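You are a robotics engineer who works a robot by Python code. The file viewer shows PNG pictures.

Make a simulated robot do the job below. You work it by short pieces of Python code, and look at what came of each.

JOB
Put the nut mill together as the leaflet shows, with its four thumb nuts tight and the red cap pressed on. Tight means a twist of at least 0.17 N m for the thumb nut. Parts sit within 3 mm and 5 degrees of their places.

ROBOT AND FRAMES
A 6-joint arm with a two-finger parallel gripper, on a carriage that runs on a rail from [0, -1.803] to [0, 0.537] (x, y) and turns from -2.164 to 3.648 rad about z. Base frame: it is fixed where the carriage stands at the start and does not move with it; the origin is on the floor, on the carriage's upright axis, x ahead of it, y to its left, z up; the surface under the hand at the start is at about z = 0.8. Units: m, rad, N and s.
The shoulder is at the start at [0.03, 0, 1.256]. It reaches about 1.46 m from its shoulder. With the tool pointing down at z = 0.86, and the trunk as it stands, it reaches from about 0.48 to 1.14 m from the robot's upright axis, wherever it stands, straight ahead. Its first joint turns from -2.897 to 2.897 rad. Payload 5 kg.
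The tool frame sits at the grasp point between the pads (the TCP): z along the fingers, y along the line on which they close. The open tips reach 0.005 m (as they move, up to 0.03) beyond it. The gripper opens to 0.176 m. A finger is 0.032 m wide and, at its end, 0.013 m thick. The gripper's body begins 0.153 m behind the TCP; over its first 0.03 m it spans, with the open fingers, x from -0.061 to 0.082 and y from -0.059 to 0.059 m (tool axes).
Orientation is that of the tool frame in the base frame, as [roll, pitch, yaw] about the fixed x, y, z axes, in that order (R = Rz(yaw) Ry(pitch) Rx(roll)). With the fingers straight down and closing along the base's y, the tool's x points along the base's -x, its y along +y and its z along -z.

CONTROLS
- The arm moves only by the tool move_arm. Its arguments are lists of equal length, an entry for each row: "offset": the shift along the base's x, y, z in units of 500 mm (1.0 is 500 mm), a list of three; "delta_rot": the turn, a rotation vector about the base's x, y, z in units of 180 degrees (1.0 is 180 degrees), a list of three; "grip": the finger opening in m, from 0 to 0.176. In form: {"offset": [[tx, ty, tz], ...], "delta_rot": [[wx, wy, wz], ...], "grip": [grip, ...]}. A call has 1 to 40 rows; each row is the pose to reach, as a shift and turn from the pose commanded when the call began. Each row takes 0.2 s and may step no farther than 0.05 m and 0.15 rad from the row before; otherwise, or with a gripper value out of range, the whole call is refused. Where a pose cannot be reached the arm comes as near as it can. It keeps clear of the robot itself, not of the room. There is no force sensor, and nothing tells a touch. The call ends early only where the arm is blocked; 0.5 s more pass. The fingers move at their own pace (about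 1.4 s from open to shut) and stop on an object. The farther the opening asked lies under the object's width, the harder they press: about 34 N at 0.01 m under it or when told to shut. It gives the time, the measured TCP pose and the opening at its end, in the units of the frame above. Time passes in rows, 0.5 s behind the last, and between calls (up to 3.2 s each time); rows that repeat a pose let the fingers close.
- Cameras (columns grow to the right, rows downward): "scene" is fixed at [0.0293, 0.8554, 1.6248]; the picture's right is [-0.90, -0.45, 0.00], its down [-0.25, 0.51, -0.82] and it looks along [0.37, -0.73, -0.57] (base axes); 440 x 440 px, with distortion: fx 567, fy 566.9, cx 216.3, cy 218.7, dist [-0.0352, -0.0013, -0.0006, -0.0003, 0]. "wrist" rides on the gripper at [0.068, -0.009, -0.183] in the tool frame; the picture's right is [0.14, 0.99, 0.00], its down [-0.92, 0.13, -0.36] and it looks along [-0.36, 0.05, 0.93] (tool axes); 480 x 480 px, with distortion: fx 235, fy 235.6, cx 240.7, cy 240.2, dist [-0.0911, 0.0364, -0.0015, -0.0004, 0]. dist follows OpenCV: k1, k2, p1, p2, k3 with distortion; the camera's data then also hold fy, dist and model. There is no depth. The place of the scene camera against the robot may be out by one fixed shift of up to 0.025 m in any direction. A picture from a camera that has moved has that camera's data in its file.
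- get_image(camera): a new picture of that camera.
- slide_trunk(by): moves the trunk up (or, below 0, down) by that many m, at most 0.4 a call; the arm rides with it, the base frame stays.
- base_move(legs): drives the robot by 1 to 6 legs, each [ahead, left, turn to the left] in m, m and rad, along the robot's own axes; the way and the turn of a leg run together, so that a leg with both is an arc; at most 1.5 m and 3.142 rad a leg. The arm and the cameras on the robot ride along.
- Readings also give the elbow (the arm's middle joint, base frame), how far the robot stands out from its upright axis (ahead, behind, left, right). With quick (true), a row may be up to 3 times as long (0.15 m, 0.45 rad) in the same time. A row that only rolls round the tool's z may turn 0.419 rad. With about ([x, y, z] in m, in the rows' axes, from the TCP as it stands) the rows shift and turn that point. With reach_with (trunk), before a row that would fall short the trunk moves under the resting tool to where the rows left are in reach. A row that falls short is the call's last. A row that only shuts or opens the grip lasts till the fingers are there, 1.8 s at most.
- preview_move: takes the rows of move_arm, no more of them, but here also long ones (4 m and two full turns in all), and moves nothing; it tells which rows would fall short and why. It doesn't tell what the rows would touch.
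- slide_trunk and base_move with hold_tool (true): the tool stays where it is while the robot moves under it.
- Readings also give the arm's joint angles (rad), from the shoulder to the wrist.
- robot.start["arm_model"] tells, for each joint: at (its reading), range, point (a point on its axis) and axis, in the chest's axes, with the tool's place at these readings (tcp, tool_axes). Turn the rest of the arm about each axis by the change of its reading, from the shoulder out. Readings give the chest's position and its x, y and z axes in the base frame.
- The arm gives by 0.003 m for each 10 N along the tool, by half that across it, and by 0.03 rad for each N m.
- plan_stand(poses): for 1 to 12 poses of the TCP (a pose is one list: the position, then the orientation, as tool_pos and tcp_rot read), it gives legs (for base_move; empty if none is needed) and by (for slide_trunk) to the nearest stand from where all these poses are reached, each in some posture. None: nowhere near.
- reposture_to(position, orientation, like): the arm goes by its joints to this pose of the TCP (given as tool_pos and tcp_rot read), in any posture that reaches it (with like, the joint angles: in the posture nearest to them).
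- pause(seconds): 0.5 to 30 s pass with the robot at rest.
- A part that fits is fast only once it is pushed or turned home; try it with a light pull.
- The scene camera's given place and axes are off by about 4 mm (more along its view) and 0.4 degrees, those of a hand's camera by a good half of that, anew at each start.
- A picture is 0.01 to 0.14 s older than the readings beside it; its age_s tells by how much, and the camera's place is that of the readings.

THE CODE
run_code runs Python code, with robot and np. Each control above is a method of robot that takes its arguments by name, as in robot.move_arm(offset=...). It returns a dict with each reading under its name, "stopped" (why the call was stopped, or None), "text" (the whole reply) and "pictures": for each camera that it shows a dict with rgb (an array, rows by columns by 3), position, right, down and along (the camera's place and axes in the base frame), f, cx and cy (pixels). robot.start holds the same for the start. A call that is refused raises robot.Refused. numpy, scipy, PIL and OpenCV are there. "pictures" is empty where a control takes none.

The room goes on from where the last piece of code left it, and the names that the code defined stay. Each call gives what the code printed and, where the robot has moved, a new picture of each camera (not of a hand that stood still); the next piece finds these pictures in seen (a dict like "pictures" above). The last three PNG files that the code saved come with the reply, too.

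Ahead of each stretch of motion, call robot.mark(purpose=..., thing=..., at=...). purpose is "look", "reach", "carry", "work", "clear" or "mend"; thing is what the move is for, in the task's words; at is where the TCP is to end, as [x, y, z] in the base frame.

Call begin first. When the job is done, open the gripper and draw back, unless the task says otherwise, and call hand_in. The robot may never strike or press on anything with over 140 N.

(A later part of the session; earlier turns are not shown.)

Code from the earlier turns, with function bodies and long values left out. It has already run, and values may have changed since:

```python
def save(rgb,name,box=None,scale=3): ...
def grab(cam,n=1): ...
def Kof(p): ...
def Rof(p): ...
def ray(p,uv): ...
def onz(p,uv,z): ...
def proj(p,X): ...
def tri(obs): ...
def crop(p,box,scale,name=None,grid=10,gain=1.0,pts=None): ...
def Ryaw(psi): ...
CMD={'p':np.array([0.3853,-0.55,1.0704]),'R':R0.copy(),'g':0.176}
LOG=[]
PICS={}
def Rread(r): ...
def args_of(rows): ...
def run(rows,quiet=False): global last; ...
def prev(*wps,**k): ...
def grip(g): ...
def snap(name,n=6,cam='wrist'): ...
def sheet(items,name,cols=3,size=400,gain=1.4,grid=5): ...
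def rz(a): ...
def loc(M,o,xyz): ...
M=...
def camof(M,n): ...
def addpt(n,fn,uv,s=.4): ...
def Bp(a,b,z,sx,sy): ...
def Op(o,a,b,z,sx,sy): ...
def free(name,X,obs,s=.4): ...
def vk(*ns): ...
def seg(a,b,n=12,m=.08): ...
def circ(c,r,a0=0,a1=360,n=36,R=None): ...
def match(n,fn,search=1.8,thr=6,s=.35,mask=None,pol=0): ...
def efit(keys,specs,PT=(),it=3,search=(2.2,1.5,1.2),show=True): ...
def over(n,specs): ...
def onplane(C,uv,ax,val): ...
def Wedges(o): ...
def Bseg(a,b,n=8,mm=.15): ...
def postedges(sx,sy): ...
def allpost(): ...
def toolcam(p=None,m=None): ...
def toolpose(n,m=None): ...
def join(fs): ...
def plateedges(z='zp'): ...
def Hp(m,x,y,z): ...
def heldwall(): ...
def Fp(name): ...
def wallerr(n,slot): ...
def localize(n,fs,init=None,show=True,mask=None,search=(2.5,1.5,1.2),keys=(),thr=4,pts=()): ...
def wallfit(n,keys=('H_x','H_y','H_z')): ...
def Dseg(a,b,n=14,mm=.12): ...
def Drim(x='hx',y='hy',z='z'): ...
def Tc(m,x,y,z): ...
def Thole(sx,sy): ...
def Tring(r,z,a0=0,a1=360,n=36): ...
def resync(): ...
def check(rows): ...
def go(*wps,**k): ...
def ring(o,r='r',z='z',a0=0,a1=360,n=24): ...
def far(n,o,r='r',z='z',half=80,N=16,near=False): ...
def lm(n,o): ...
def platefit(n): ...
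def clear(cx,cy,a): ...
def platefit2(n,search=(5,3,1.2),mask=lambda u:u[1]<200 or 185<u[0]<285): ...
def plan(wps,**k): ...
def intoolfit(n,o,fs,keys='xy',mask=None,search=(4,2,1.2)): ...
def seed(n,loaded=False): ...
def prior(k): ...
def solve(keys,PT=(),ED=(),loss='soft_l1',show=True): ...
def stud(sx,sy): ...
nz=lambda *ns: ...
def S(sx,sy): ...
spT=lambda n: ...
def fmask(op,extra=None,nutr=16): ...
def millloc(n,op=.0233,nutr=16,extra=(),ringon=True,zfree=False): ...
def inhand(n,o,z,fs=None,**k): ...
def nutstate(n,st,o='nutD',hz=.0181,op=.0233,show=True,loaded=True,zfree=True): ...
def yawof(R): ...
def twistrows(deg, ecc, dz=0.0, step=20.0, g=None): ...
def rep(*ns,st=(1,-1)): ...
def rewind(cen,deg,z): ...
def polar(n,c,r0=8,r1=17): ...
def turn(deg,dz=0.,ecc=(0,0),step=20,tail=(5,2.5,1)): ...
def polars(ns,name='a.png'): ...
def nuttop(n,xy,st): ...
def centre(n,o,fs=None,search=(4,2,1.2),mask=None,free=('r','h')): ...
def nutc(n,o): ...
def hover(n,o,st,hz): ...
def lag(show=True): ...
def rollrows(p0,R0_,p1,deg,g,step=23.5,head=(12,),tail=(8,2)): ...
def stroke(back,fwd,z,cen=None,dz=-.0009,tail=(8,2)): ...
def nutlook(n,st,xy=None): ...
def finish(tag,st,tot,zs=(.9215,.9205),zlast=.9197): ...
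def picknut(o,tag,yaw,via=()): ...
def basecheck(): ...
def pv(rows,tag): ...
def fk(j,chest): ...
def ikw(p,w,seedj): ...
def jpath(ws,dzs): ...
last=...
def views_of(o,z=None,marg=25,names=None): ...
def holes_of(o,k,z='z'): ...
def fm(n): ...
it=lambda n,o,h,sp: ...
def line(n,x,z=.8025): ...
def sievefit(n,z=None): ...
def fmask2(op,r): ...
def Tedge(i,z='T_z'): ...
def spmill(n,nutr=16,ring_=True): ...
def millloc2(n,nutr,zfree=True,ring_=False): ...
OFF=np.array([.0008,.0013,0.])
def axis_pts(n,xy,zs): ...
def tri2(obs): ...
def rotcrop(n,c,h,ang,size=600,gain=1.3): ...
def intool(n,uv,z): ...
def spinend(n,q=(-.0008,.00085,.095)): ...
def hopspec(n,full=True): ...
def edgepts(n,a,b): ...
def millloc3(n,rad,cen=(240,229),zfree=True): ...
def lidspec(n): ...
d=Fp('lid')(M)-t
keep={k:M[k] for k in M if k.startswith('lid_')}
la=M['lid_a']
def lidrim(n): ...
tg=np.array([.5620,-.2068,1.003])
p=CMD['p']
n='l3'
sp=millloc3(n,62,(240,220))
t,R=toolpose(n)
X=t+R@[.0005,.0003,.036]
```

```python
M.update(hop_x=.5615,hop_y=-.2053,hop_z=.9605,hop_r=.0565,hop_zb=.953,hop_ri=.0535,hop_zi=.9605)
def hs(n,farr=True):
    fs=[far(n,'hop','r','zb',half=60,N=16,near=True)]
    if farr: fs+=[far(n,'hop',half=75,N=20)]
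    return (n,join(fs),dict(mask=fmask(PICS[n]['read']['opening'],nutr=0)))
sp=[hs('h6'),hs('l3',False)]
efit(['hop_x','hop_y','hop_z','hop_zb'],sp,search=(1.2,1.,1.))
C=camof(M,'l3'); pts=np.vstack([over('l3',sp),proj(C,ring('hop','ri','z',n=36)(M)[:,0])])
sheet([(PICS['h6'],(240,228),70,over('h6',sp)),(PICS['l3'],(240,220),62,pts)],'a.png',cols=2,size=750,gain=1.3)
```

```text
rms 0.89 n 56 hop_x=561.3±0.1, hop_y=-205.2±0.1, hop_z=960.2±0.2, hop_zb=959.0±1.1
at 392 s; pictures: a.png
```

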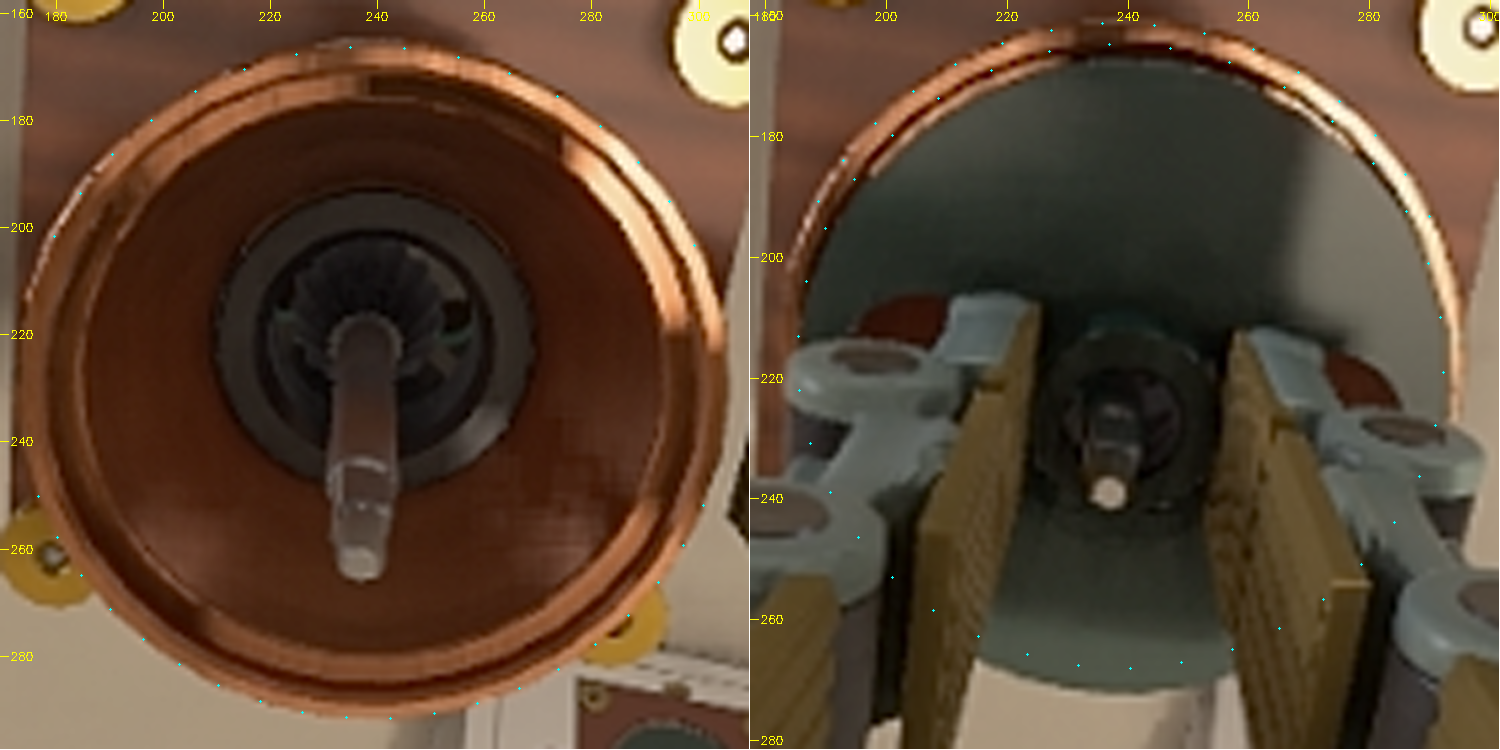

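```python
p=CMD['p']; go(dict(p=p+[0,-.0009,-.003],v=.004),dict(p=p+[0,-.0009,-.0095],v=.004))
n='l4'; snap(n); seed(n,True); sp=millloc3(n,62,(240,220)); t,R=toolpose(n); X=t+R@[.0005,.0003,.036]; print(t,X)
sheet([(PICS['l3'],(240,220),62),(PICS[n],(240,220),62)],'a.png',cols=2,size=750,gain=1.5)
```

```text
t 392.8 rows 3 pos [0.5617, -0.2069, 0.9928] err mm [-0.3  0.8 -0.7] rot mrad [ 1.6  0.  -1.1] open 0.0298 j [0.374, 0.564, 0.0, 2.274, 0.0, 0.3, -0.38] chest z 1.238  
rms 0.73 n 89 
tool-cmd [-0.4  1.6 -0.3] [-0.  -0.2 -1.3]
[ 0.5616 -0.2061  0.9932] [ 0.5611 -0.2058  0.9572]
at 393 s; pictures: scene, wrist, a.png
```

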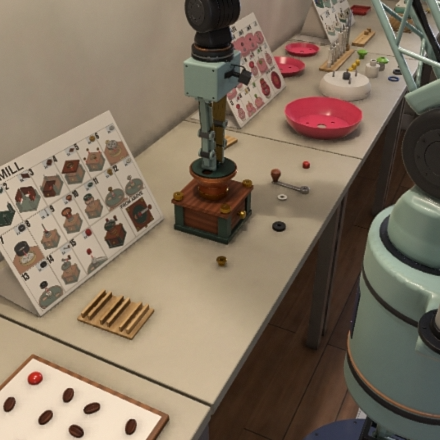

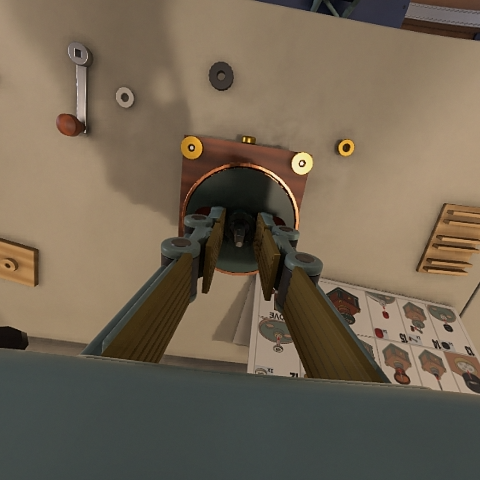

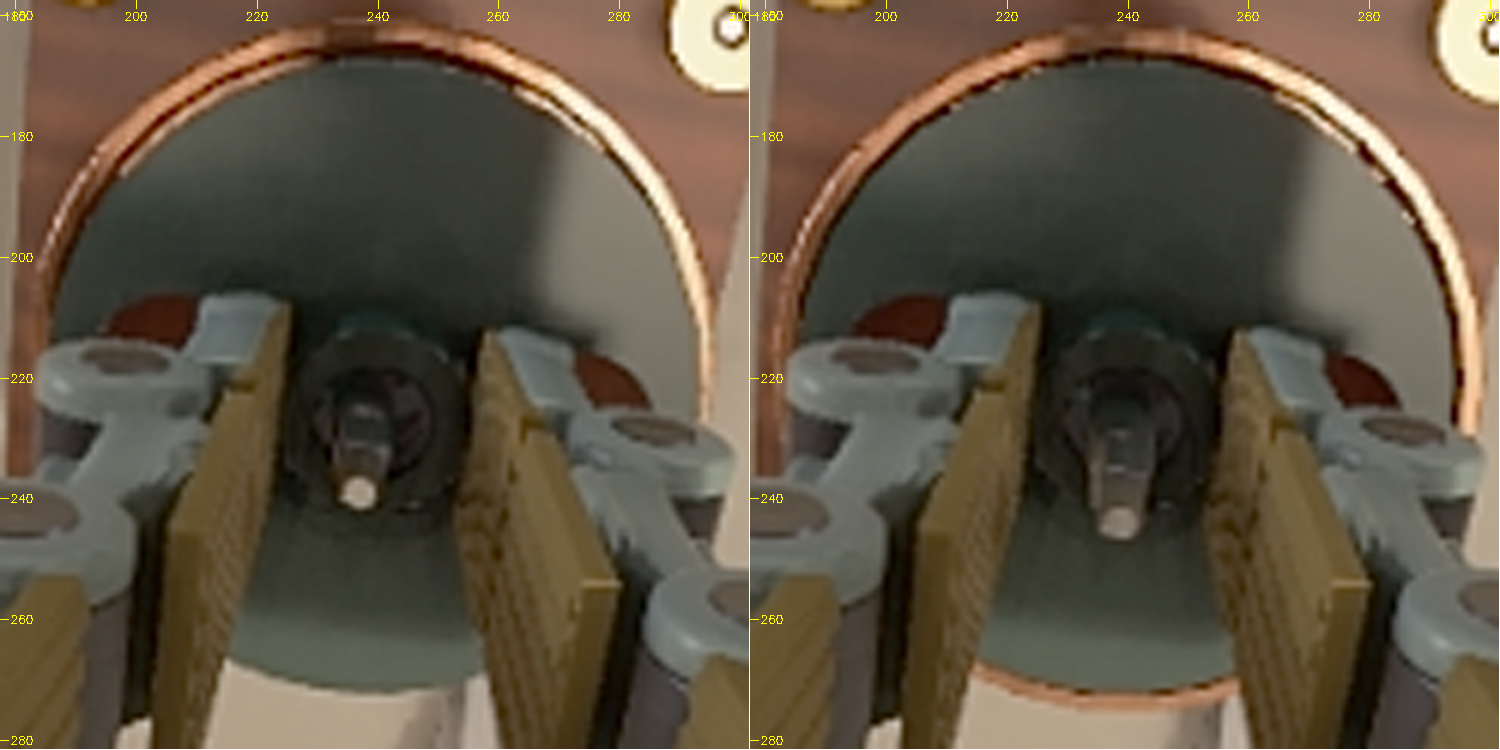

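```python
p=CMD['p']; go(dict(p=p+[0,.0001,-.0048],v=.003))
n='l5'; snap(n); seed(n,True); sp=millloc3(n,62,(240,220)); t,R=toolpose(n); X=t+R@[.0005,.0003,.036]; print(t,X)
sheet([(PICS['l4'],(240,220),62),(PICS[n],(240,220),62)],'a.png',cols=2,size=750,gain=1.5)
```

```text
t 393.5 rows 2 pos [0.5611, -0.2075, 0.9893] err mm [-0.9  0.1  0.6] rot mrad [ 1.6  0.  -1.1] open 0.0298 j [0.374, 0.572, 0.0, 2.274, 0.003, 0.293, -0.386] chest z 1.2381  
rms 0.64 n 92 
tool-cmd [-0.4  1.2  0.6] [-0.8 -0.6 -1.8]
[ 0.5616 -0.2064  0.9893] [ 0.5611 -0.2062  0.9533]
at 393 s; pictures: scene, wrist, a.png
```

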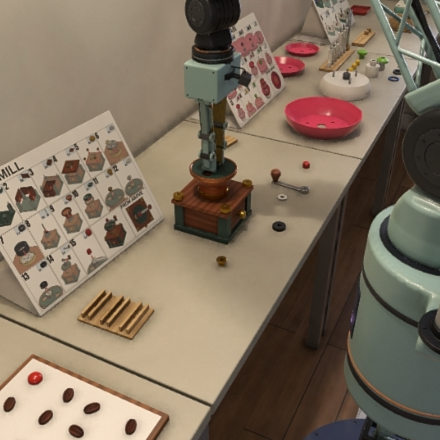

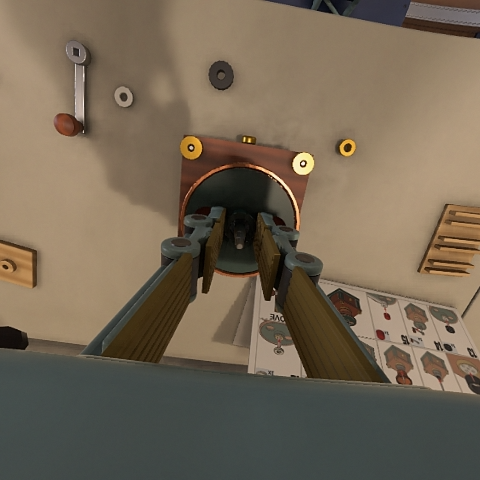

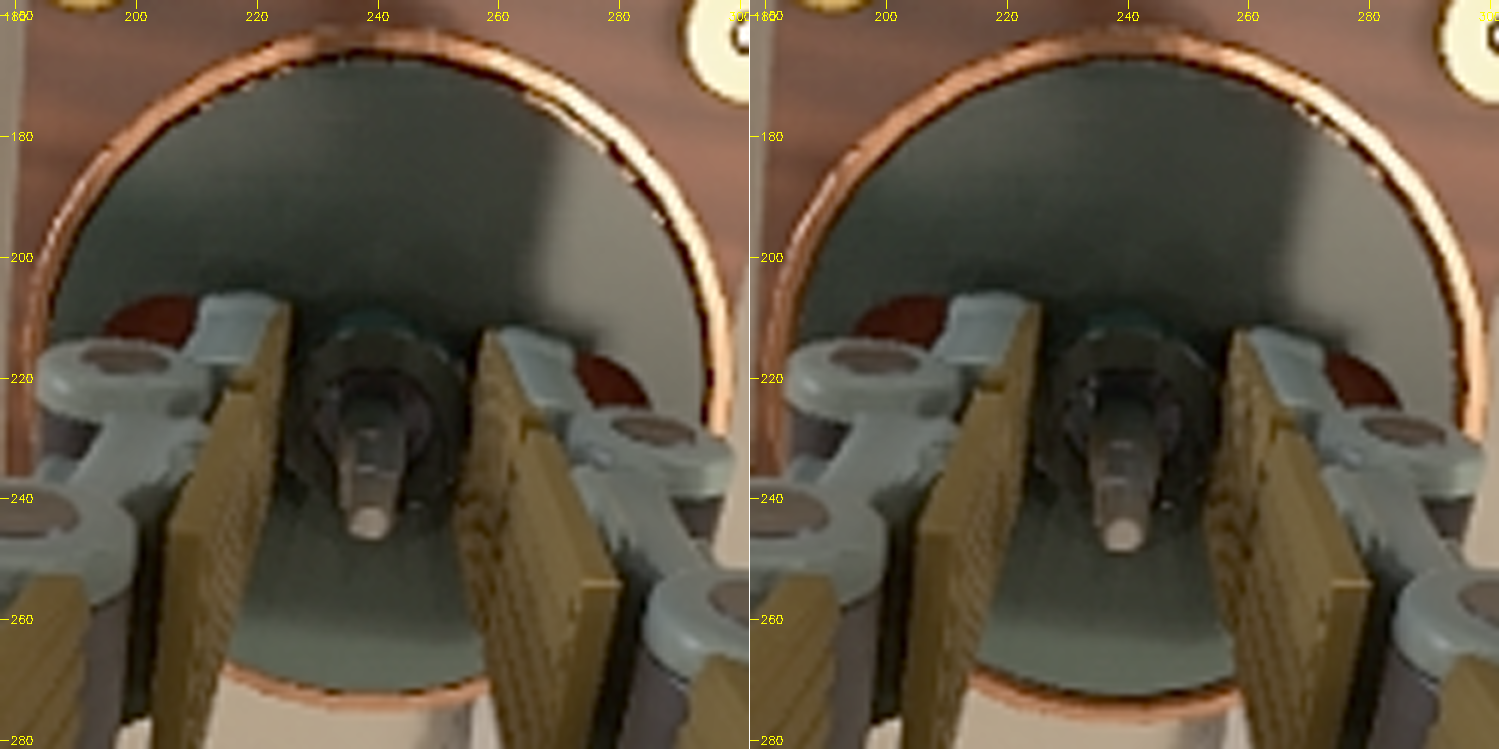

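```python
robot.mark(purpose='clear',thing='lid',at=[*CMD['p'][:2],1.05])
grip(.045)
n='l6'; snap(n); seed(n); sp=millloc3(n,62,(240,220)); t,R=toolpose(n); print(t)
M.update(lid_x=.5612,lid_y=-.2060,lid_z=.958,lid_zb=.9698,lid_rb=.015)
sp=lidrim(n); efit(['lid_x','lid_y','lid_z'],sp,search=(1.2,1.,1.))
its=[(PICS['l6'],(240,220),62,over(n,sp))]
for n in ['h1','nA9','nA8','nA980','nB10','nB9','nC1594','nD23','u6','sc8','x4','t7']:
    C=camof(M,n); X=np.array([.469,-.0626,.811]); c=proj(C,X).ravel(); dist=np.linalg.norm(X-C['position'])
    if not(15<c[0]<465 and 15<c[1]<345): continue
    pts=np.vstack([proj(C,circ(np.array([.469,-.0626,z]),r,0,360,12)[:,0]) for z,r in [(.818,.0115),(.8025,.008)]])
    its.append((PICS[n],c,int(.022*C['f']/dist*1.2)+2,pts))
sheet(its[:8],'a.png',cols=4,size=450,gain=1.5)
```

```text
t 394.0 rows 1 pos [0.5609, -0.2082, 0.9884] err mm [-1.1 -0.6 -0.3] rot mrad [ 1.6  0.  -1.1] open 0.0451 j [0.374, 0.574, 0.0, 2.274, 0.003, 0.291, -0.384] chest z 1.238  
rms 0.71 n 86 
tool-cmd [-0.3  0.9 -0.6] [ 0.3 -0.6 -1.2]
[ 0.5617 -0.2067  0.9881]
rms 0.8 n 28 lid_x=561.2±0.1, lid_y=-206.5±0.1, lid_z=958.1±0.4
at 394 s; pictures: scene, wrist, a.png
```

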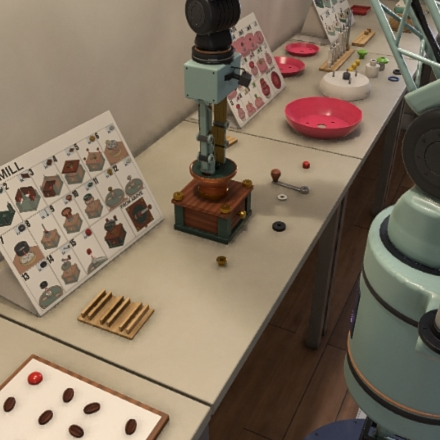

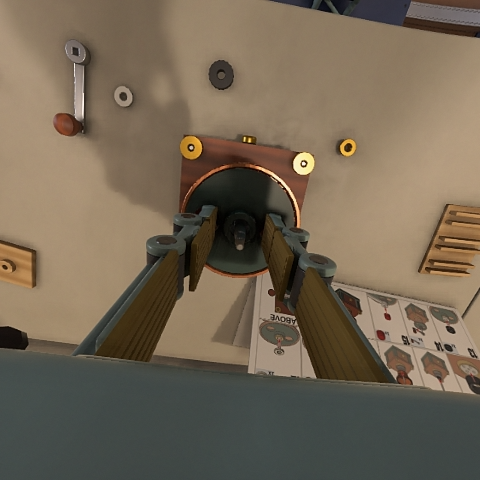

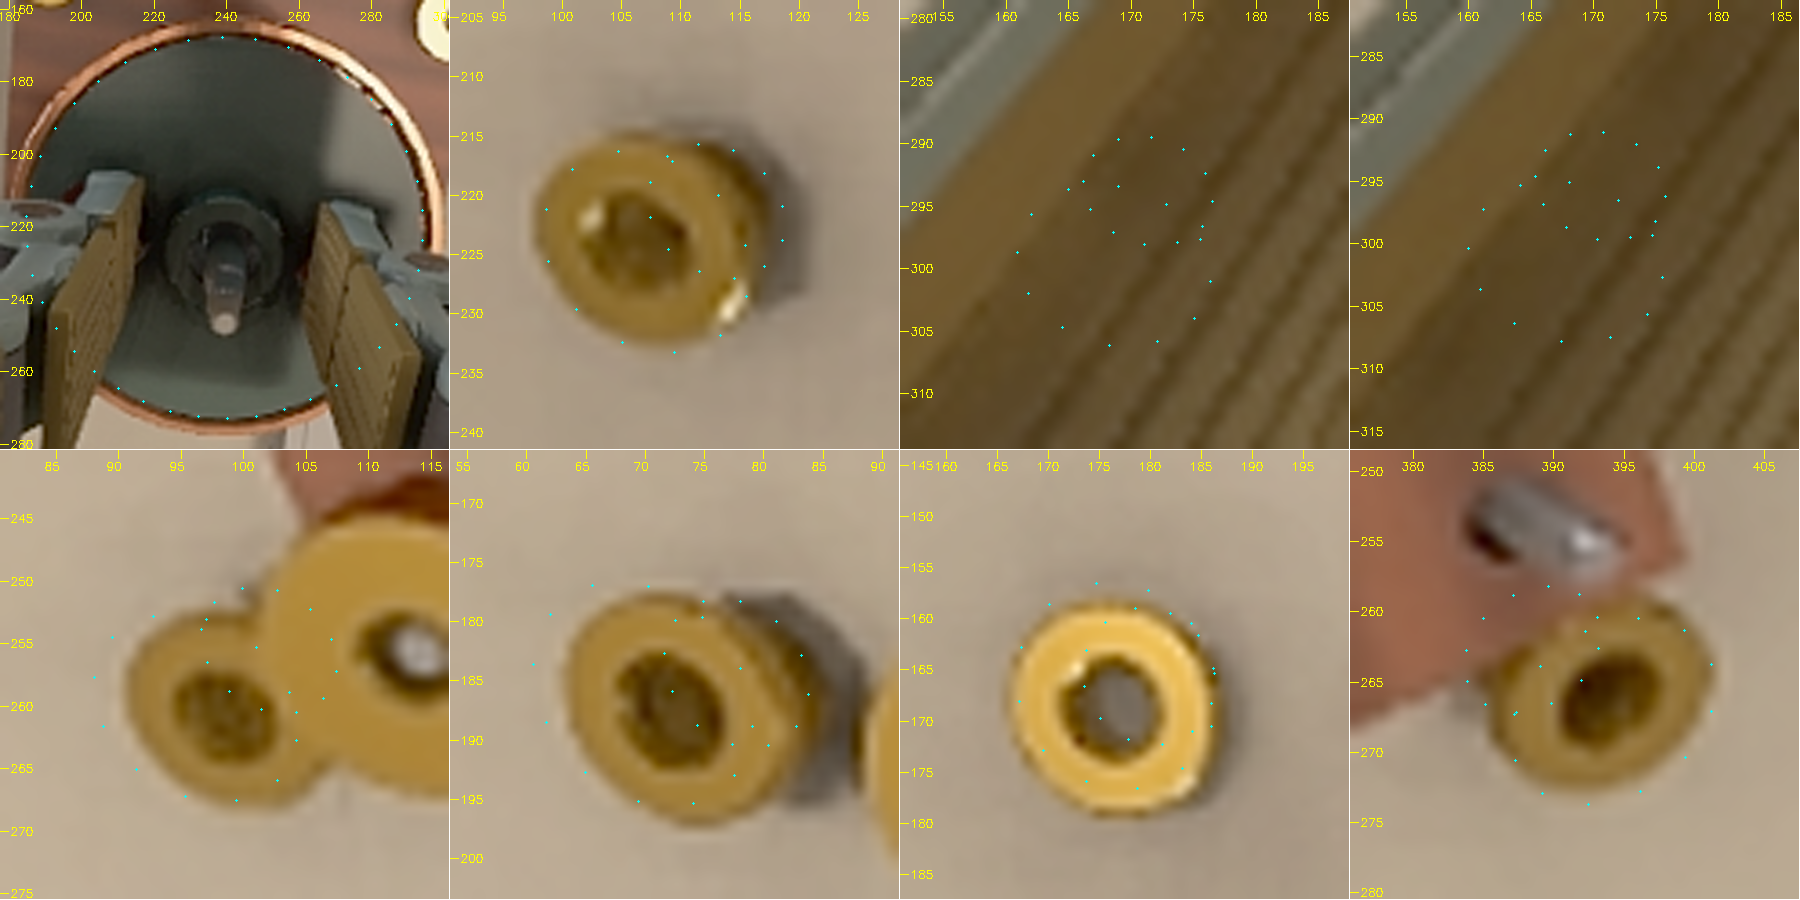

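```python
LID=np.array([M['lid_x'],M['lid_y']])
views=['u3','u5','p9','h5','l6','nA9']
M.update(bush_x=.469,bush_y=-.0626,bush_z=.818,bush_r=.0115,bush_h=.0059)
sp=[(n,join(lm(n,'bush')),{}) for n in views]
efit(['bush_x','bush_y','bush_z','bush_r','bush_h'],sp,search=(2,1.5,1.2))
bt=np.array([M['bush_x']-OFF[0],M['bush_y']-OFF[1]])
p=CMD['p']
wps=[dict(p=[p[0],p[1],1.055],g=.045,r=.015),dict(p=[.52,-.105,1.045],g=.04),dict(p=[bt[0]+.012,bt[1]-.002,.91]),dict(p=[bt[0],bt[1],.865],v=.025)]
print(check(plan(wps,rad=.04)), check(plan(wps+[dict(p=[bt[0]-.002,bt[1],.84])],rad=.04)))
for z in (.84,.87,.9,.95,1.0):
    for r in (.46,.465,.47,.48,.49):
        ok='every row is in reach' in robot.preview_move(**args_of([(np.array([r*.991,-r*.134,z]),CMD['R'],.04)]))['text']
        if ok: print(z,r); break
```

```text
rms 0.8 n 173 bush_x=467.4±0.1, bush_y=-61.8±0.1, bush_z=816.0±0.3, bush_r=11.3±0.1, bush_h=6.0±0.1
True True
0.84 0.465
0.87 0.47
0.9 0.47
0.95 0.465
1.0 0.46
at 394 s; pictures: scene, wrist
```

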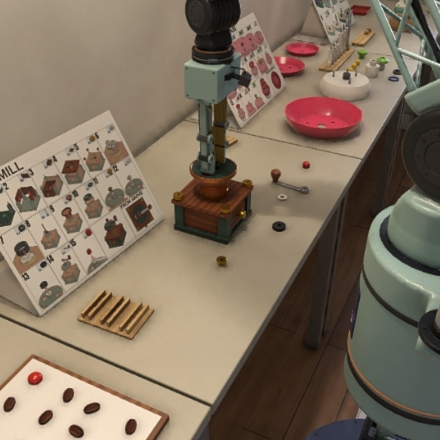

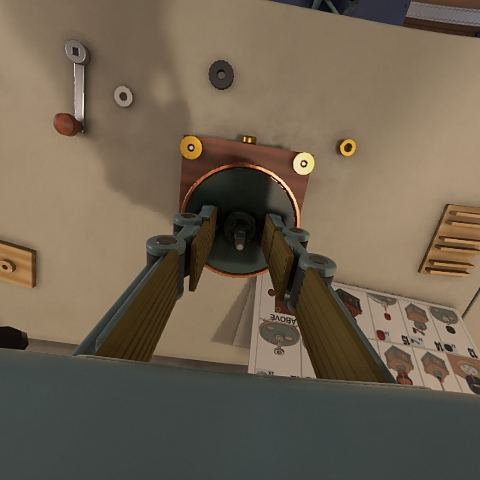

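```python
for c,r in LOG:
    rr=np.hypot(*c['p'][:2])
    if rr<.5 or abs(r['joint angles'][5])<.06: print(round(r['time'],1),c['p'].round(3),round(rr,3),r['joint angles'],r['chest position'][2],((np.array(r['tool_pos'])-c['p'])*1e3).round(1))
print(robot.start['arm_model'])
```

```text
8.7 [0.541 0.182 0.874] 0.57 [-0.344, 0.796, 0.0, 2.344, 0.038, 0.005, -1.299] 1.2553 [-1.8 -0.8  2. ]
9.5 [0.541 0.182 0.874] 0.57 [-0.344, 0.796, 0.0, 2.344, 0.038, 0.005, -1.299] 1.2553 [-2.  -0.8  2.1]
38.5 [ 0.56  -0.146  0.882] 0.579 [0.269, 0.784, 0.0, 2.328, -0.051, 0.03, -0.216] 1.2554 [-0.   0.2 -0.4]
39.5 [ 0.56  -0.146  0.882] 0.579 [0.269, 0.785, 0.0, 2.328, -0.052, 0.028, -0.215] 1.2553 [ 0.1 -0.1 -0.3]
41.7 [ 0.583 -0.02   0.882] 0.584 [0.04, 0.787, 0.0, 2.314, 0.045, 0.044, 0.168] 1.2553 [ 1.5 -1.5  0.5]
42.6 [ 0.583 -0.02   0.869] 0.584 [0.037, 0.81, 0.0, 2.313, 0.061, 0.021, 0.152] 1.2553 [ 0.7  0.3 -0.4]
43.3 [ 0.583 -0.02   0.869] 0.584 [0.037, 0.81, 0.0, 2.313, 0.066, 0.021, 0.147] 1.2553 [ 0.7  0.3 -0.4]
48.8 [ 0.472 -0.209  0.937] 0.516 [0.443, 0.663, 0.0, 2.463, 0.066, 0.014, 1.068] 1.2553 [-1.1 -0.5  0.1]
50.6 [ 0.498 -0.208  0.885] 0.539 [0.421, 0.77, 0.0, 2.41, -0.037, -0.038, 1.192] 1.2553 [-1.3  0.1  2. ]
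51.1 [ 0.498 -0.208  0.885] 0.539 [0.421, 0.771, 0.0, 2.41, -0.045, -0.038, 1.199] 1.2553 [-1.1  0.1  1.7]
53.2 [0.417 0.164 0.842] 0.448 [0.054, 0.665, 0.0, 2.56, 0.01, -0.077, 1.518] 1.2553 [  52.  -187.4   92.9]
57.4 [0.417 0.164 0.845] 0.448 [-0.4, 1.08, 0.0, 2.531, 0.002, -0.471, 1.962] 1.3537 [0.  0.4 1.8]
58.2 [0.416 0.163 0.84 ] 0.447 [-0.398, 1.096, 0.0, 2.531, -0.002, -0.487, 1.965] 1.3537 [ 1.5 -0.9  0.7]
59.3 [0.416 0.163 0.84 ] 0.447 [-0.396, 1.094, 0.0, 2.531, -0.002, -0.485, 1.965] 1.3537 [ 1.5 -0.9  1.2]
63.0 [ 0.56  -0.208  0.942] 0.597 [0.372, 0.855, 0.0, 2.276, -0.03, 0.01, 1.223] 1.3537 [-0.1  1.6  1.8]
63.6 [ 0.559 -0.21   0.94 ] 0.597 [0.375, 0.859, 0.0, 2.276, -0.017, 0.009, 1.216] 1.3537 [1.7 0.8 0.7]
64.5 [ 0.559 -0.21   0.932] 0.597 [0.379, 0.874, 0.0, 2.274, -0.021, -0.005, 1.216] 1.3537 [ 0.5 -0.9 -0.6]
65.5 [ 0.56  -0.209  0.918] 0.597 [0.377, 0.897, 0.0, 2.267, -0.005, -0.023, 1.204] 1.3537 [0.1 0.2 0.9]
66.2 [ 0.56  -0.209  0.918] 0.597 [0.377, 0.899, 0.0, 2.267, -0.007, -0.021, 1.206] 1.3537 [0.2 0.3 0.6]
69.4 [ 0.433 -0.17   0.852] 0.465 [0.4, 0.908, 0.0, 2.543, 0.0, -0.314, -0.269] 1.3537 [ 3.6 -0.3 70.6]
73.2 [ 0.559 -0.207  0.922] 0.596 [0.375, 0.89, 0.0, 2.278, -0.103, -0.023, 0.955] 1.3537 [-4.4  1.8  1.7]
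74.7 [ 0.564 -0.211  0.922] 0.602 [0.377, 0.892, 0.0, 2.264, -0.079, -0.016, 1.028] 1.3537 [-1.3  0.5  0.5]
75.2 [ 0.564 -0.211  0.922] 0.602 [0.375, 0.89, 0.0, 2.258, -0.058, -0.005, 1.03] 1.3537 [ 0.6 -0.3  0.4]
153.6 [ 0.357 -0.227  0.848] 0.423 [0.604, 1.145, 0.0, 2.557, 0.003, -0.56, -2.803] 1.3757 [0.7 0.3 1.2]
154.7 [ 0.355 -0.228  0.832] 0.422 [0.611, 1.176, 0.0, 2.543, 0.005, -0.576, -2.81] 1.3757 [-0.1 -0.2  0.5]
155.6 [ 0.355 -0.228  0.832] 0.422 [0.611, 1.176, 0.0, 2.543, 0.003, -0.578, -2.81] 1.3757 [-0.2 -0.3  0.4]
280.1 [ 0.622 -0.142  0.934] 0.638 [0.236, 0.918, 0.0, 2.18, -0.073, 0.045, -2.777] 1.377 [-0.9 -0.2  1. ]
281.4 [ 0.623 -0.142  0.922] 0.639 [0.237, 0.935, 0.0, 2.175, -0.061, 0.035, -2.789] 1.3771 [-0.3 -2.   3.4]
285.9 [ 0.622 -0.143  0.922] 0.639 [0.236, 0.951, 0.0, 2.18, 1.251, -0.005, 1.552] 1.3851 [-1.2 -1.6  2. ]
286.9 [ 0.622 -0.143  0.922] 0.639 [0.236, 0.949, 0.0, 2.182, 1.251, -0.003, 1.552] 1.385 [-0.7 -0.8  3.7]
289.8 [ 0.622 -0.143  0.931] 0.638 [0.237, 0.937, 0.0, 2.164, 0.005, 0.054, 1.838] 1.385 [-0.9  0.2  1.5]
{'at': [0.99728, 0.54908, 0.0, 2.06071, 0.0, 0.5318, -0.99728], 'range': [[-2.86234, 2.86234], [-1.46608, 2.05949], [0.0, 0.0], [0.03491, 2.56563], [-2.86234, 2.86234], [-2.00713, 2.00713], [-3.00197, 3.00197]], 'point': [[0.03, 0.0, -0.178], [0.03, 0.0, 0.0], [0.0852, -0.0854, 0.1662], [0.2348, -0.317, 0.5307], [0.2972, -0.4137, 0.4237], [0.3853, -0.55, 0.1481], [0.3853, -0.55, 0.0781]], 'axis': [[0.0, 0.0, -1.0], [0.84, 0.5426, 0.0], [0.0, 0.0, 0.0], [0.84, 0.5426, 0.0], [0.2752, -0.426, -0.8618], [0.84, 0.5426, 0.0], [0.0, -0.0001, -1.0]], 'slides': [False, False, False, False, False, False, False], 'tcp': [0.3853, -0.55, -0.1849], 'tool_axes': [[-1.0, 0.0, 0.0], [0.0, 1.0, -0.0001], [0.0, -0.0001, -1.0]]}
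at 394 s; pictures: none, as the robot has not moved
```

```python
bt=np.array([M['bush_x']-OFF[0],M['bush_y']-OFF[1]])
robot.mark(purpose='reach',thing='bush',at=[*bt,.838])
p=CMD['p']
go(dict(p=[p[0],p[1],1.055],g=.045,r=.015),dict(p=[.52,-.09,1.045],g=.038,yaw=0),dict(p=[bt[0]+.014,bt[1],.92]),dict(p=[bt[0]+.002,bt[1],.855],v=.025),rad=.04)
n='k1'; snap(n); seed(n)
d,q,pts=centre(n,'bush',mask=fmask(last['opening'],nutr=0))
sheet([(PICS[n],(240,222),30,pts),(PICS[n],(240,222),30)],'a.png',cols=2,size=600,gain=1.3)
```

```text
t 397.1 rows 13 pos [0.4681, -0.0623, 0.8558] err mm [-0.5  0.8  0.8] rot mrad [-1.6 -2.   2.6] open 0.0383 j [0.141, 0.799, 0.0, 2.557, 0.005, -0.216, -0.148] chest z 1.2381  
bush in tool mm [ 0.33 -1.3  39.19] world delta [ -0.26  -1.36 -39.19] tool [ 0.4692 -0.0611  0.8552] {'bush_r': np.float64(11.9), 'bush_h': np.float64(5.6)}
at 397 s; pictures: scene, wrist, a.png
```

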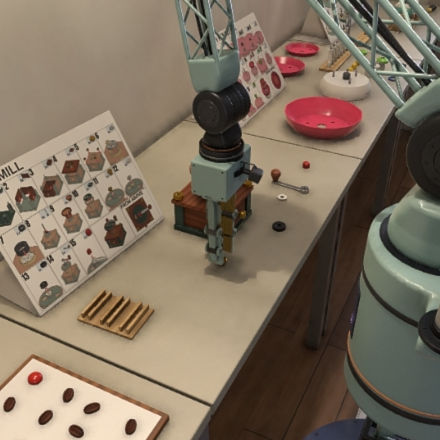

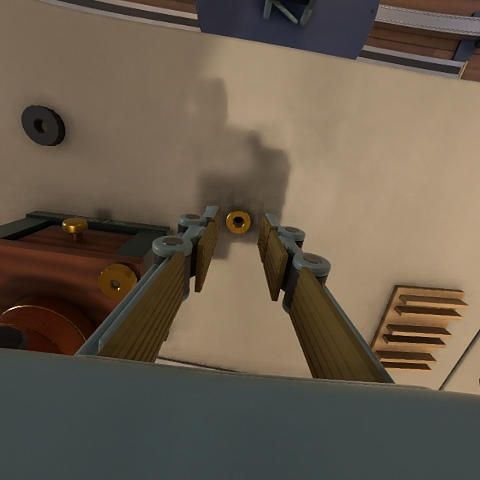

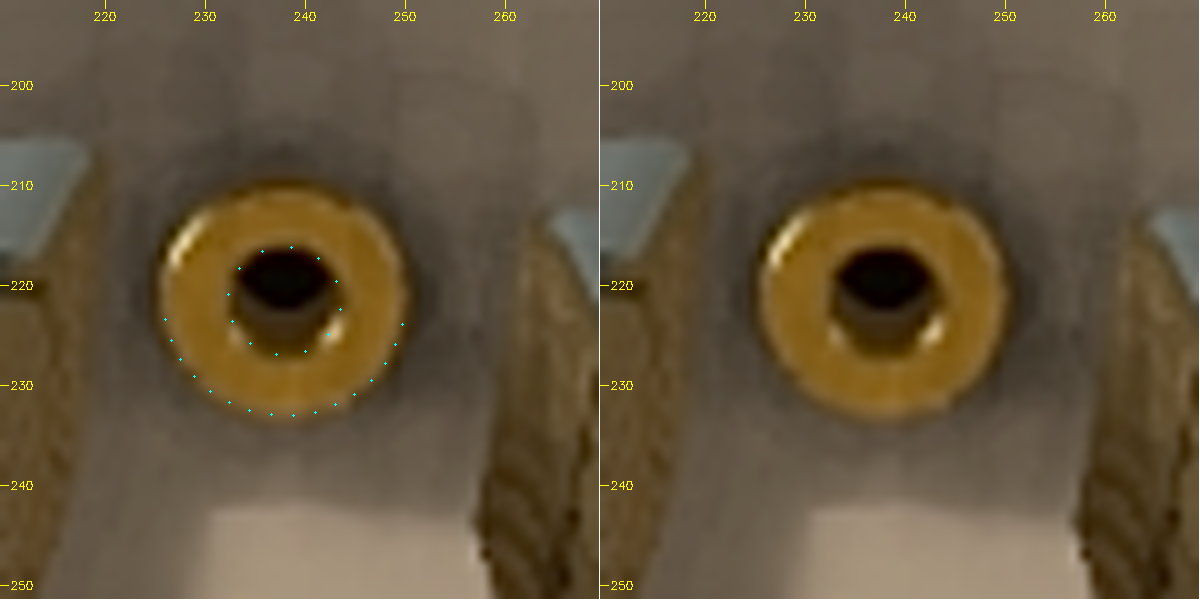

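```python
tg=CMD['p']+[-.0003,-.0014,0]; tg[2]=.8385
go(dict(p=tg,v=.015)); grip(.005)
n='k2'; snap(n); seed(n,True); M['bush_z']=.817
d,q,pts=centre(n,'bush',mask=fmask(last['opening'],nutr=0))
s=snap('sc_k2',8,'scene')
sheet([(PICS[n],(240,222),30,pts),(PICS[n],(240,222),30),(s,(220,258),16)],'a.png',cols=3,size=600,gain=1.3)
```

```text
t 397.9 rows 2 pos [0.4684, -0.0635, 0.8386] err mm [0.1 1.  0.1] rot mrad [-1.6 -2.   2.6] open 0.0383 j [0.145, 0.838, 0.0, 2.548, 0.003, -0.244, -0.15] chest z 1.2381  
t 398.7 rows 1 pos [0.4672, -0.0636, 0.8379] err mm [-1.1  0.9 -0.6] rot mrad [-1.6 -2.   2.6] open 0.0218 j [0.145, 0.84, 0.0, 2.548, 0.003, -0.248, -0.15] chest z 1.238  
bush in tool mm [ 1.99  0.17 20.49] world delta [ -1.95   0.12 -20.49] tool [ 0.4692 -0.0627  0.8375] {'bush_r': np.float64(12.0), 'bush_h': np.float64(5.7)}
at 399 s; pictures: scene, wrist, a.png
```

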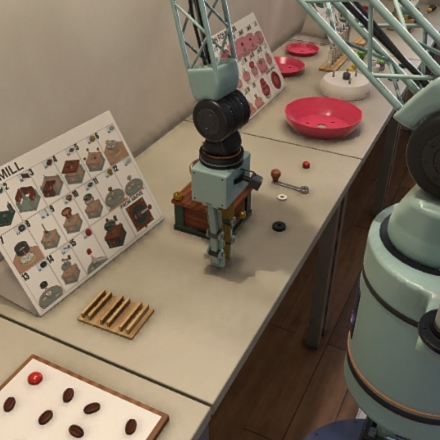

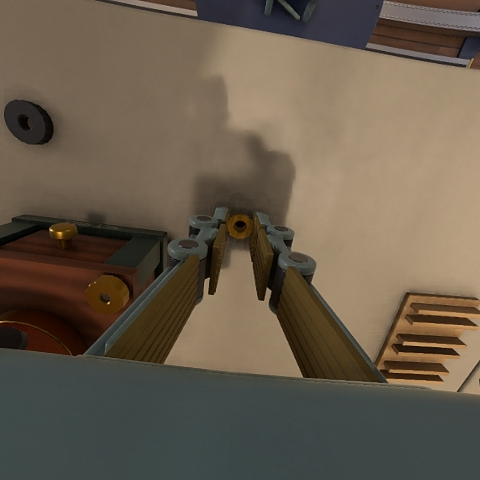

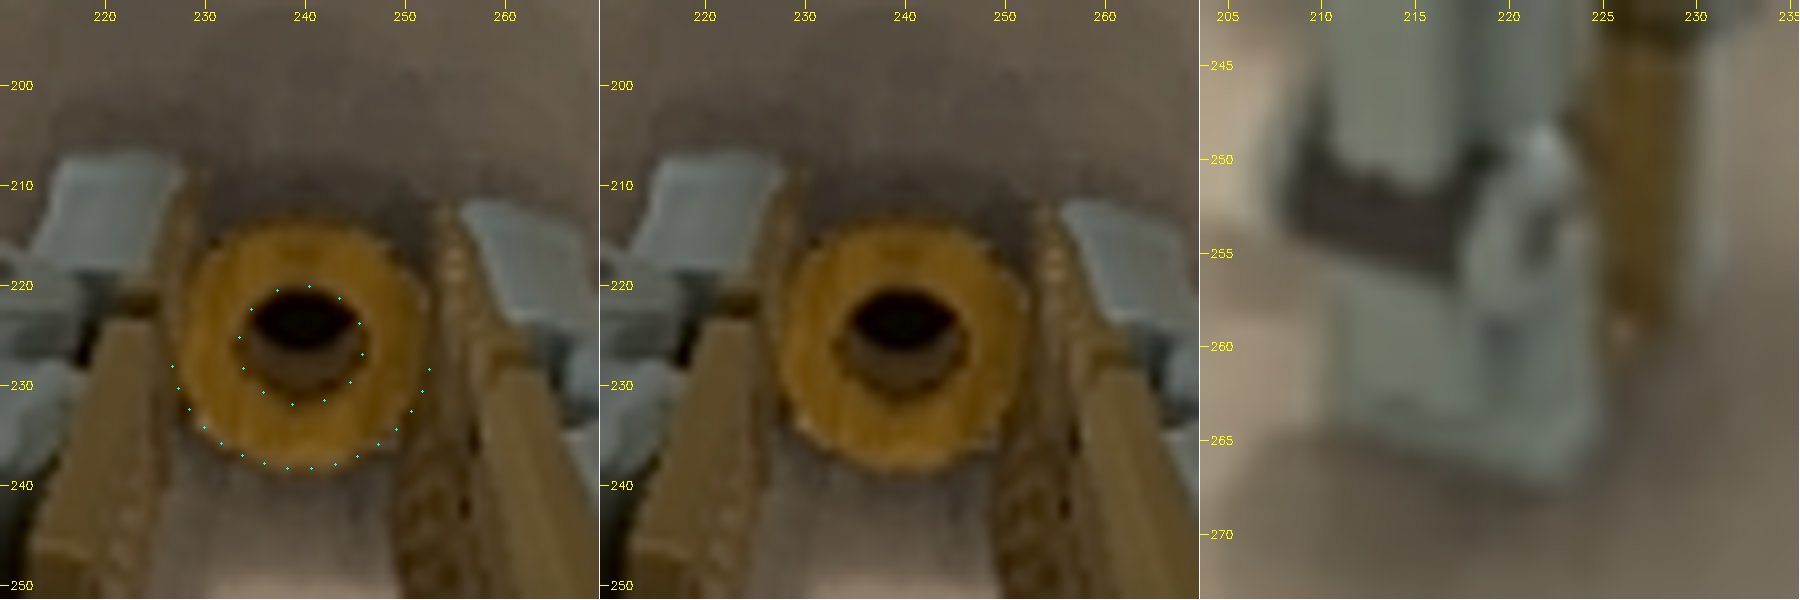

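```python
M.update(tip_x=.5615,tip_y=-.2063,tip_z=1.0105,tip_r=.002)
for n in ['p9','h3','h6','l3','l4','l5','l6']:
    efit(['tip_x','tip_y','tip_r'],[(n,ring('tip',n=12),dict(pol=0))],search=(1.5,1.,.8),show=False); print(n,[round(M['tip_'+k]*1e3,2) for k in 'xyr'],proj(camof(M,n),Fp('tip')(M)).round(1))
sheet([(PICS[n],proj(camof(M,n),Fp('tip')(M)).ravel()-[0,6],14,proj(camof(M,n),ring('tip',n=12)(M)[:,0])) for n in ['p9','h3','h6','l3','l5','l6']],'a.png',cols=3,size=450,gain=1.5)
```

```text
p9 [np.float64(561.84), np.float64(-206.45), np.float64(2.09)] [239.2 250.6]
h3 [np.float64(561.61), np.float64(-206.18), np.float64(2.13)] [239.2 249.1]
h6 [np.float64(561.9), np.float64(-206.59), np.float64(2.36)] [236.5 262.8]
l3 [np.float64(561.91), np.float64(-206.27), np.float64(2.09)] [237.  239.1]
l4 [np.float64(561.92), np.float64(-206.39), np.float64(2.18)] [238.6 244.1]
l5 [np.float64(561.84), np.float64(-206.23), np.float64(2.1)] [239.2 246.1]
l6 [np.float64(562.01), np.float64(-206.37), np.float64(2.26)] [239.4 246.9]
at 399 s; pictures: a.png
```

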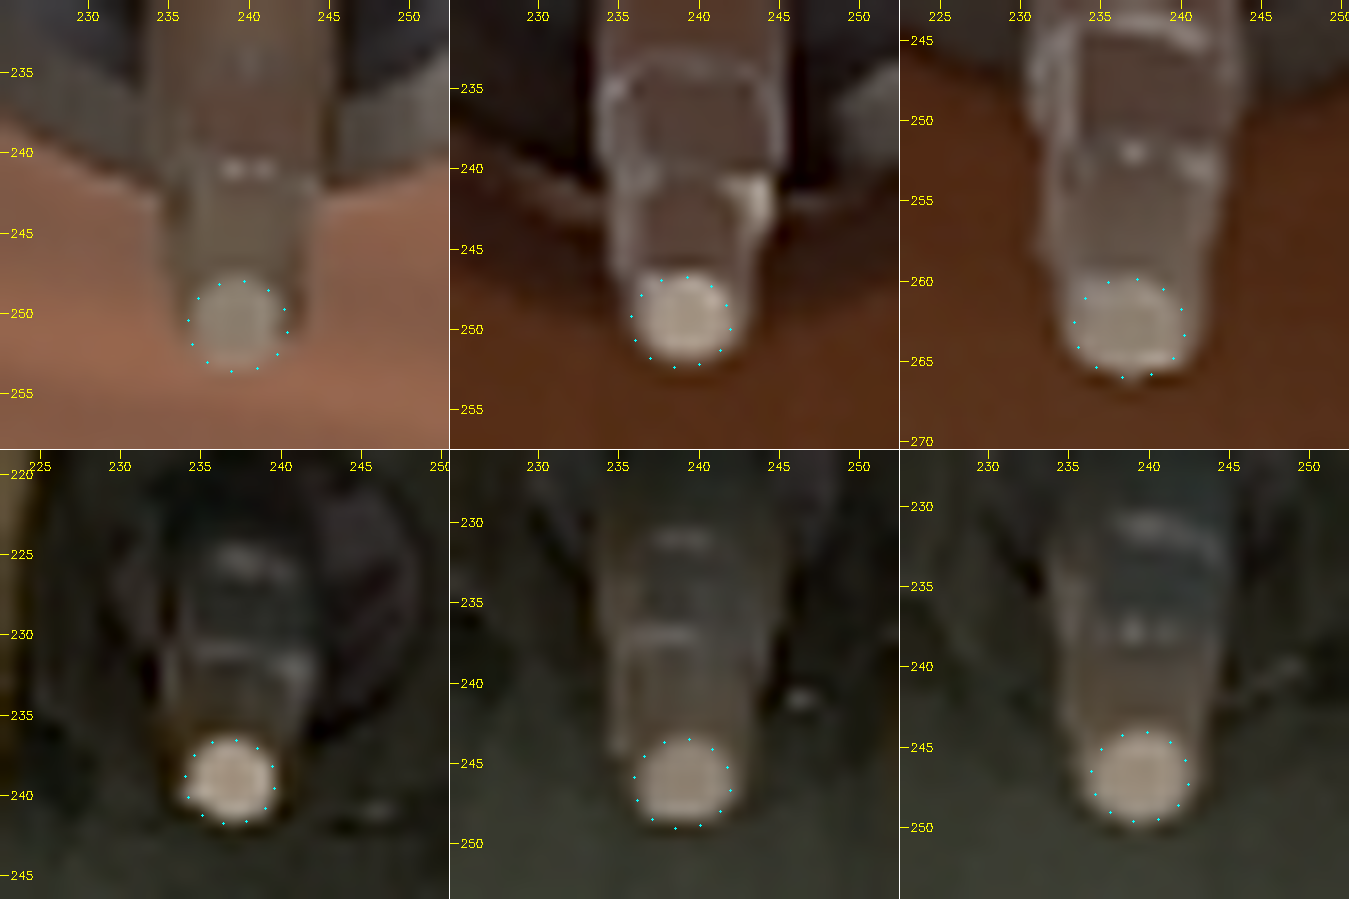

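```python
TIP=np.array([.5619,-.2063,1.0105])
tg=np.array([.5639,-.2079,1.0345]); p=CMD['p']
robot.mark(purpose='carry',thing='bush',at=[*tg[:2],.997])
go(dict(p=[p[0]+.012,p[1],.885]),dict(p=[.515,-.10,1.04]),dict(p=[tg[0]-.003,tg[1]+.008,1.062],r=.01),dict(p=[tg[0],tg[1],1.054],r=.004,v=.01),dict(p=tg,v=.008),rad=.04)
n='k3'; snap(n); seed(n); sp=millloc3(n,54,(240,210)); t,R=toolpose(n)
d,q,pts=inhand(n,'bush',.0203,mask=fmask(last['opening'],nutr=0)); print('bush - tip',(Fp('bush')(M)-TIP)*1e3)
C=camof(M,n); M.update(tip_x=TIP[0],tip_y=TIP[1])
sheet([(PICS[n],(240,205),80,over(n,sp)),(PICS[n],(240,224),18,np.vstack([pts,proj(C,ring('tip',n=12)(M)[:,0])])),(PICS[n],(240,224),18)],'a.png',cols=3,size=600,gain=1.5)
```

```text
t 402.0 rows 14 pos [0.5644, -0.2079, 1.034] err mm [ 0.5  0.  -0.5] rot mrad [-1.6 -0.   2.6] open 0.0218 j [0.37, 0.503, 0.0, 2.25, -0.003, 0.389, -0.37] chest z 1.2381  
rms 1.33 n 94 
tool-cmd [ 0.8  1.7 -0.2] [-2.  -0.8  2.6]
bush in tool mm [ 1.71  0.2  20.3 ] world delta [ -1.69   0.16 -20.3 ] tool [ 0.5647 -0.2062  1.0343] {'bush_r': np.float64(11.7), 'bush_h': np.float64(6.0)}
bush - tip [1.0791 0.2186 3.509 ]
at 402 s; pictures: scene, wrist, a.png
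```

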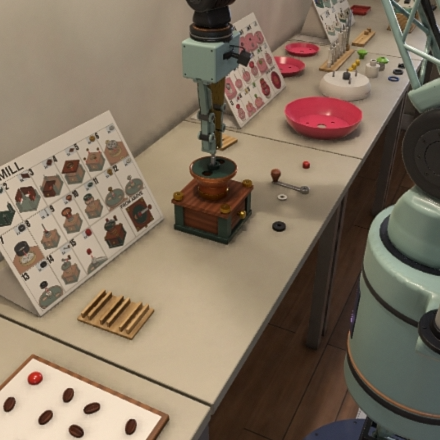

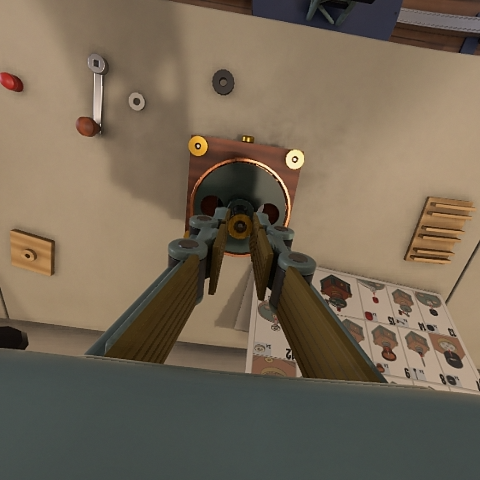

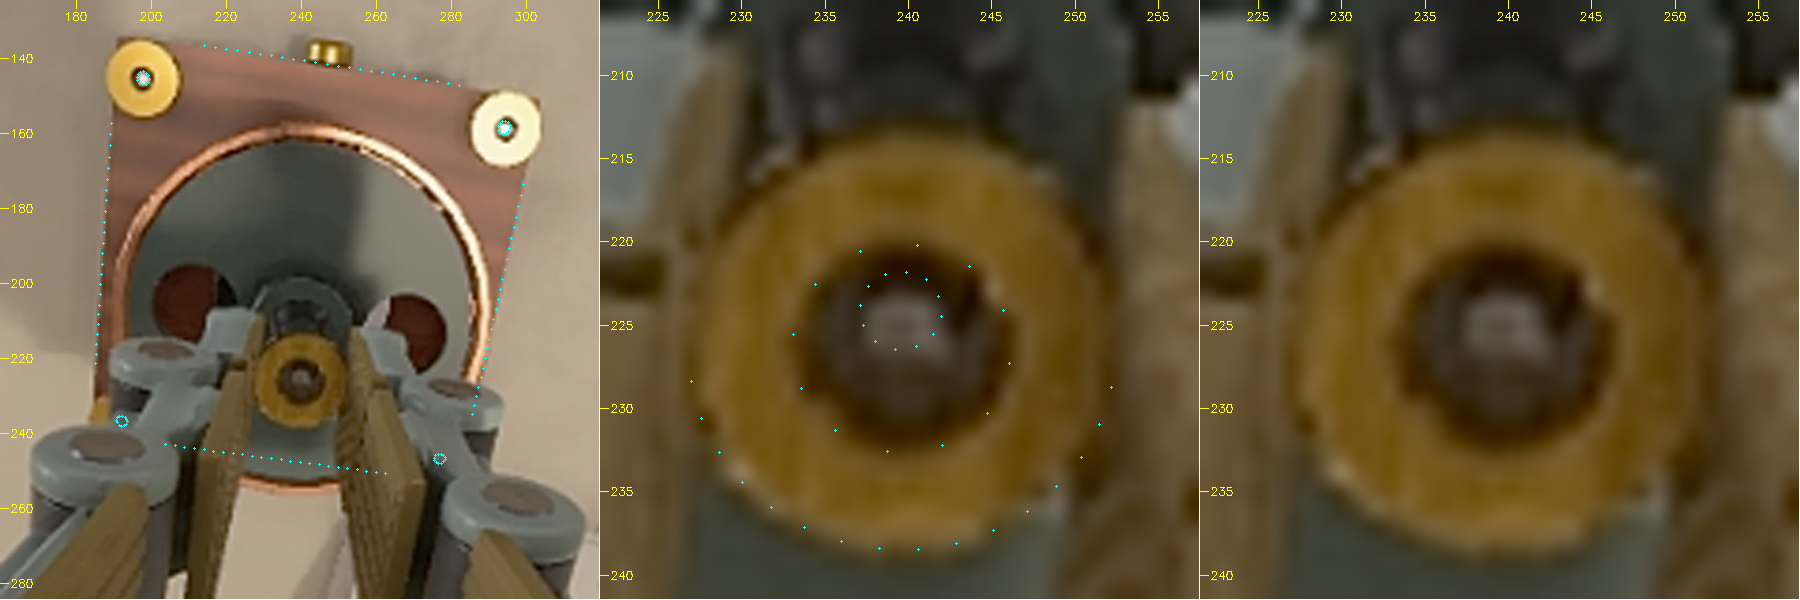

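```python
p=CMD['p']; go(dict(p=p+[-.0005,-.0001,-.003],v=.004),dict(p=p+[-.0005,-.0001,-.020],v=.005))
n='k4'; snap(n); seed(n); sp=millloc3(n,58,(240,214)); t,R=toolpose(n)
d,q,pts=inhand(n,'bush',.0203,[far(n,'bush',half=170,N=24)],mask=fmask(last['opening'],nutr=0),free=('r',)); print('bush - tip',(Fp('bush')(M)-TIP)*1e3,'bush-lid',(Fp('bush')(M)[:2]-LID)*1e3)
C=camof(M,n)
sheet([(PICS[n],(240,205),80,over(n,sp)),(PICS[n],(240,224),18,np.vstack([pts,proj(C,ring('tip',n=12)(M)[:,0])])),(PICS[n],(240,224),18)],'a.png',cols=3,size=600,gain=1.5)
```

```text
t 403.4 rows 5 pos [0.5625, -0.2081, 1.0141] err mm [-0.9 -0.1 -0.4] rot mrad [-1.6 -2.   2.6] open 0.0218 j [0.372, 0.532, 0.0, 2.26, -0.002, 0.347, -0.372] chest z 1.238  
rms 0.79 n 86 
tool-cmd [0.1 1.6 0.1] [-1.9 -0.6  2.2]
bush in tool mm [ 1.71  0.75 20.3 ] world delta [ -1.7    0.71 -20.3 ] tool [ 0.5635 -0.2064  1.0146] {'bush_r': np.float64(11.9)}
bush - tip [ -0.09     0.6055 -16.2394] bush-lid [0.5852 0.7867]
at 403 s; pictures: scene, wrist, a.png
```

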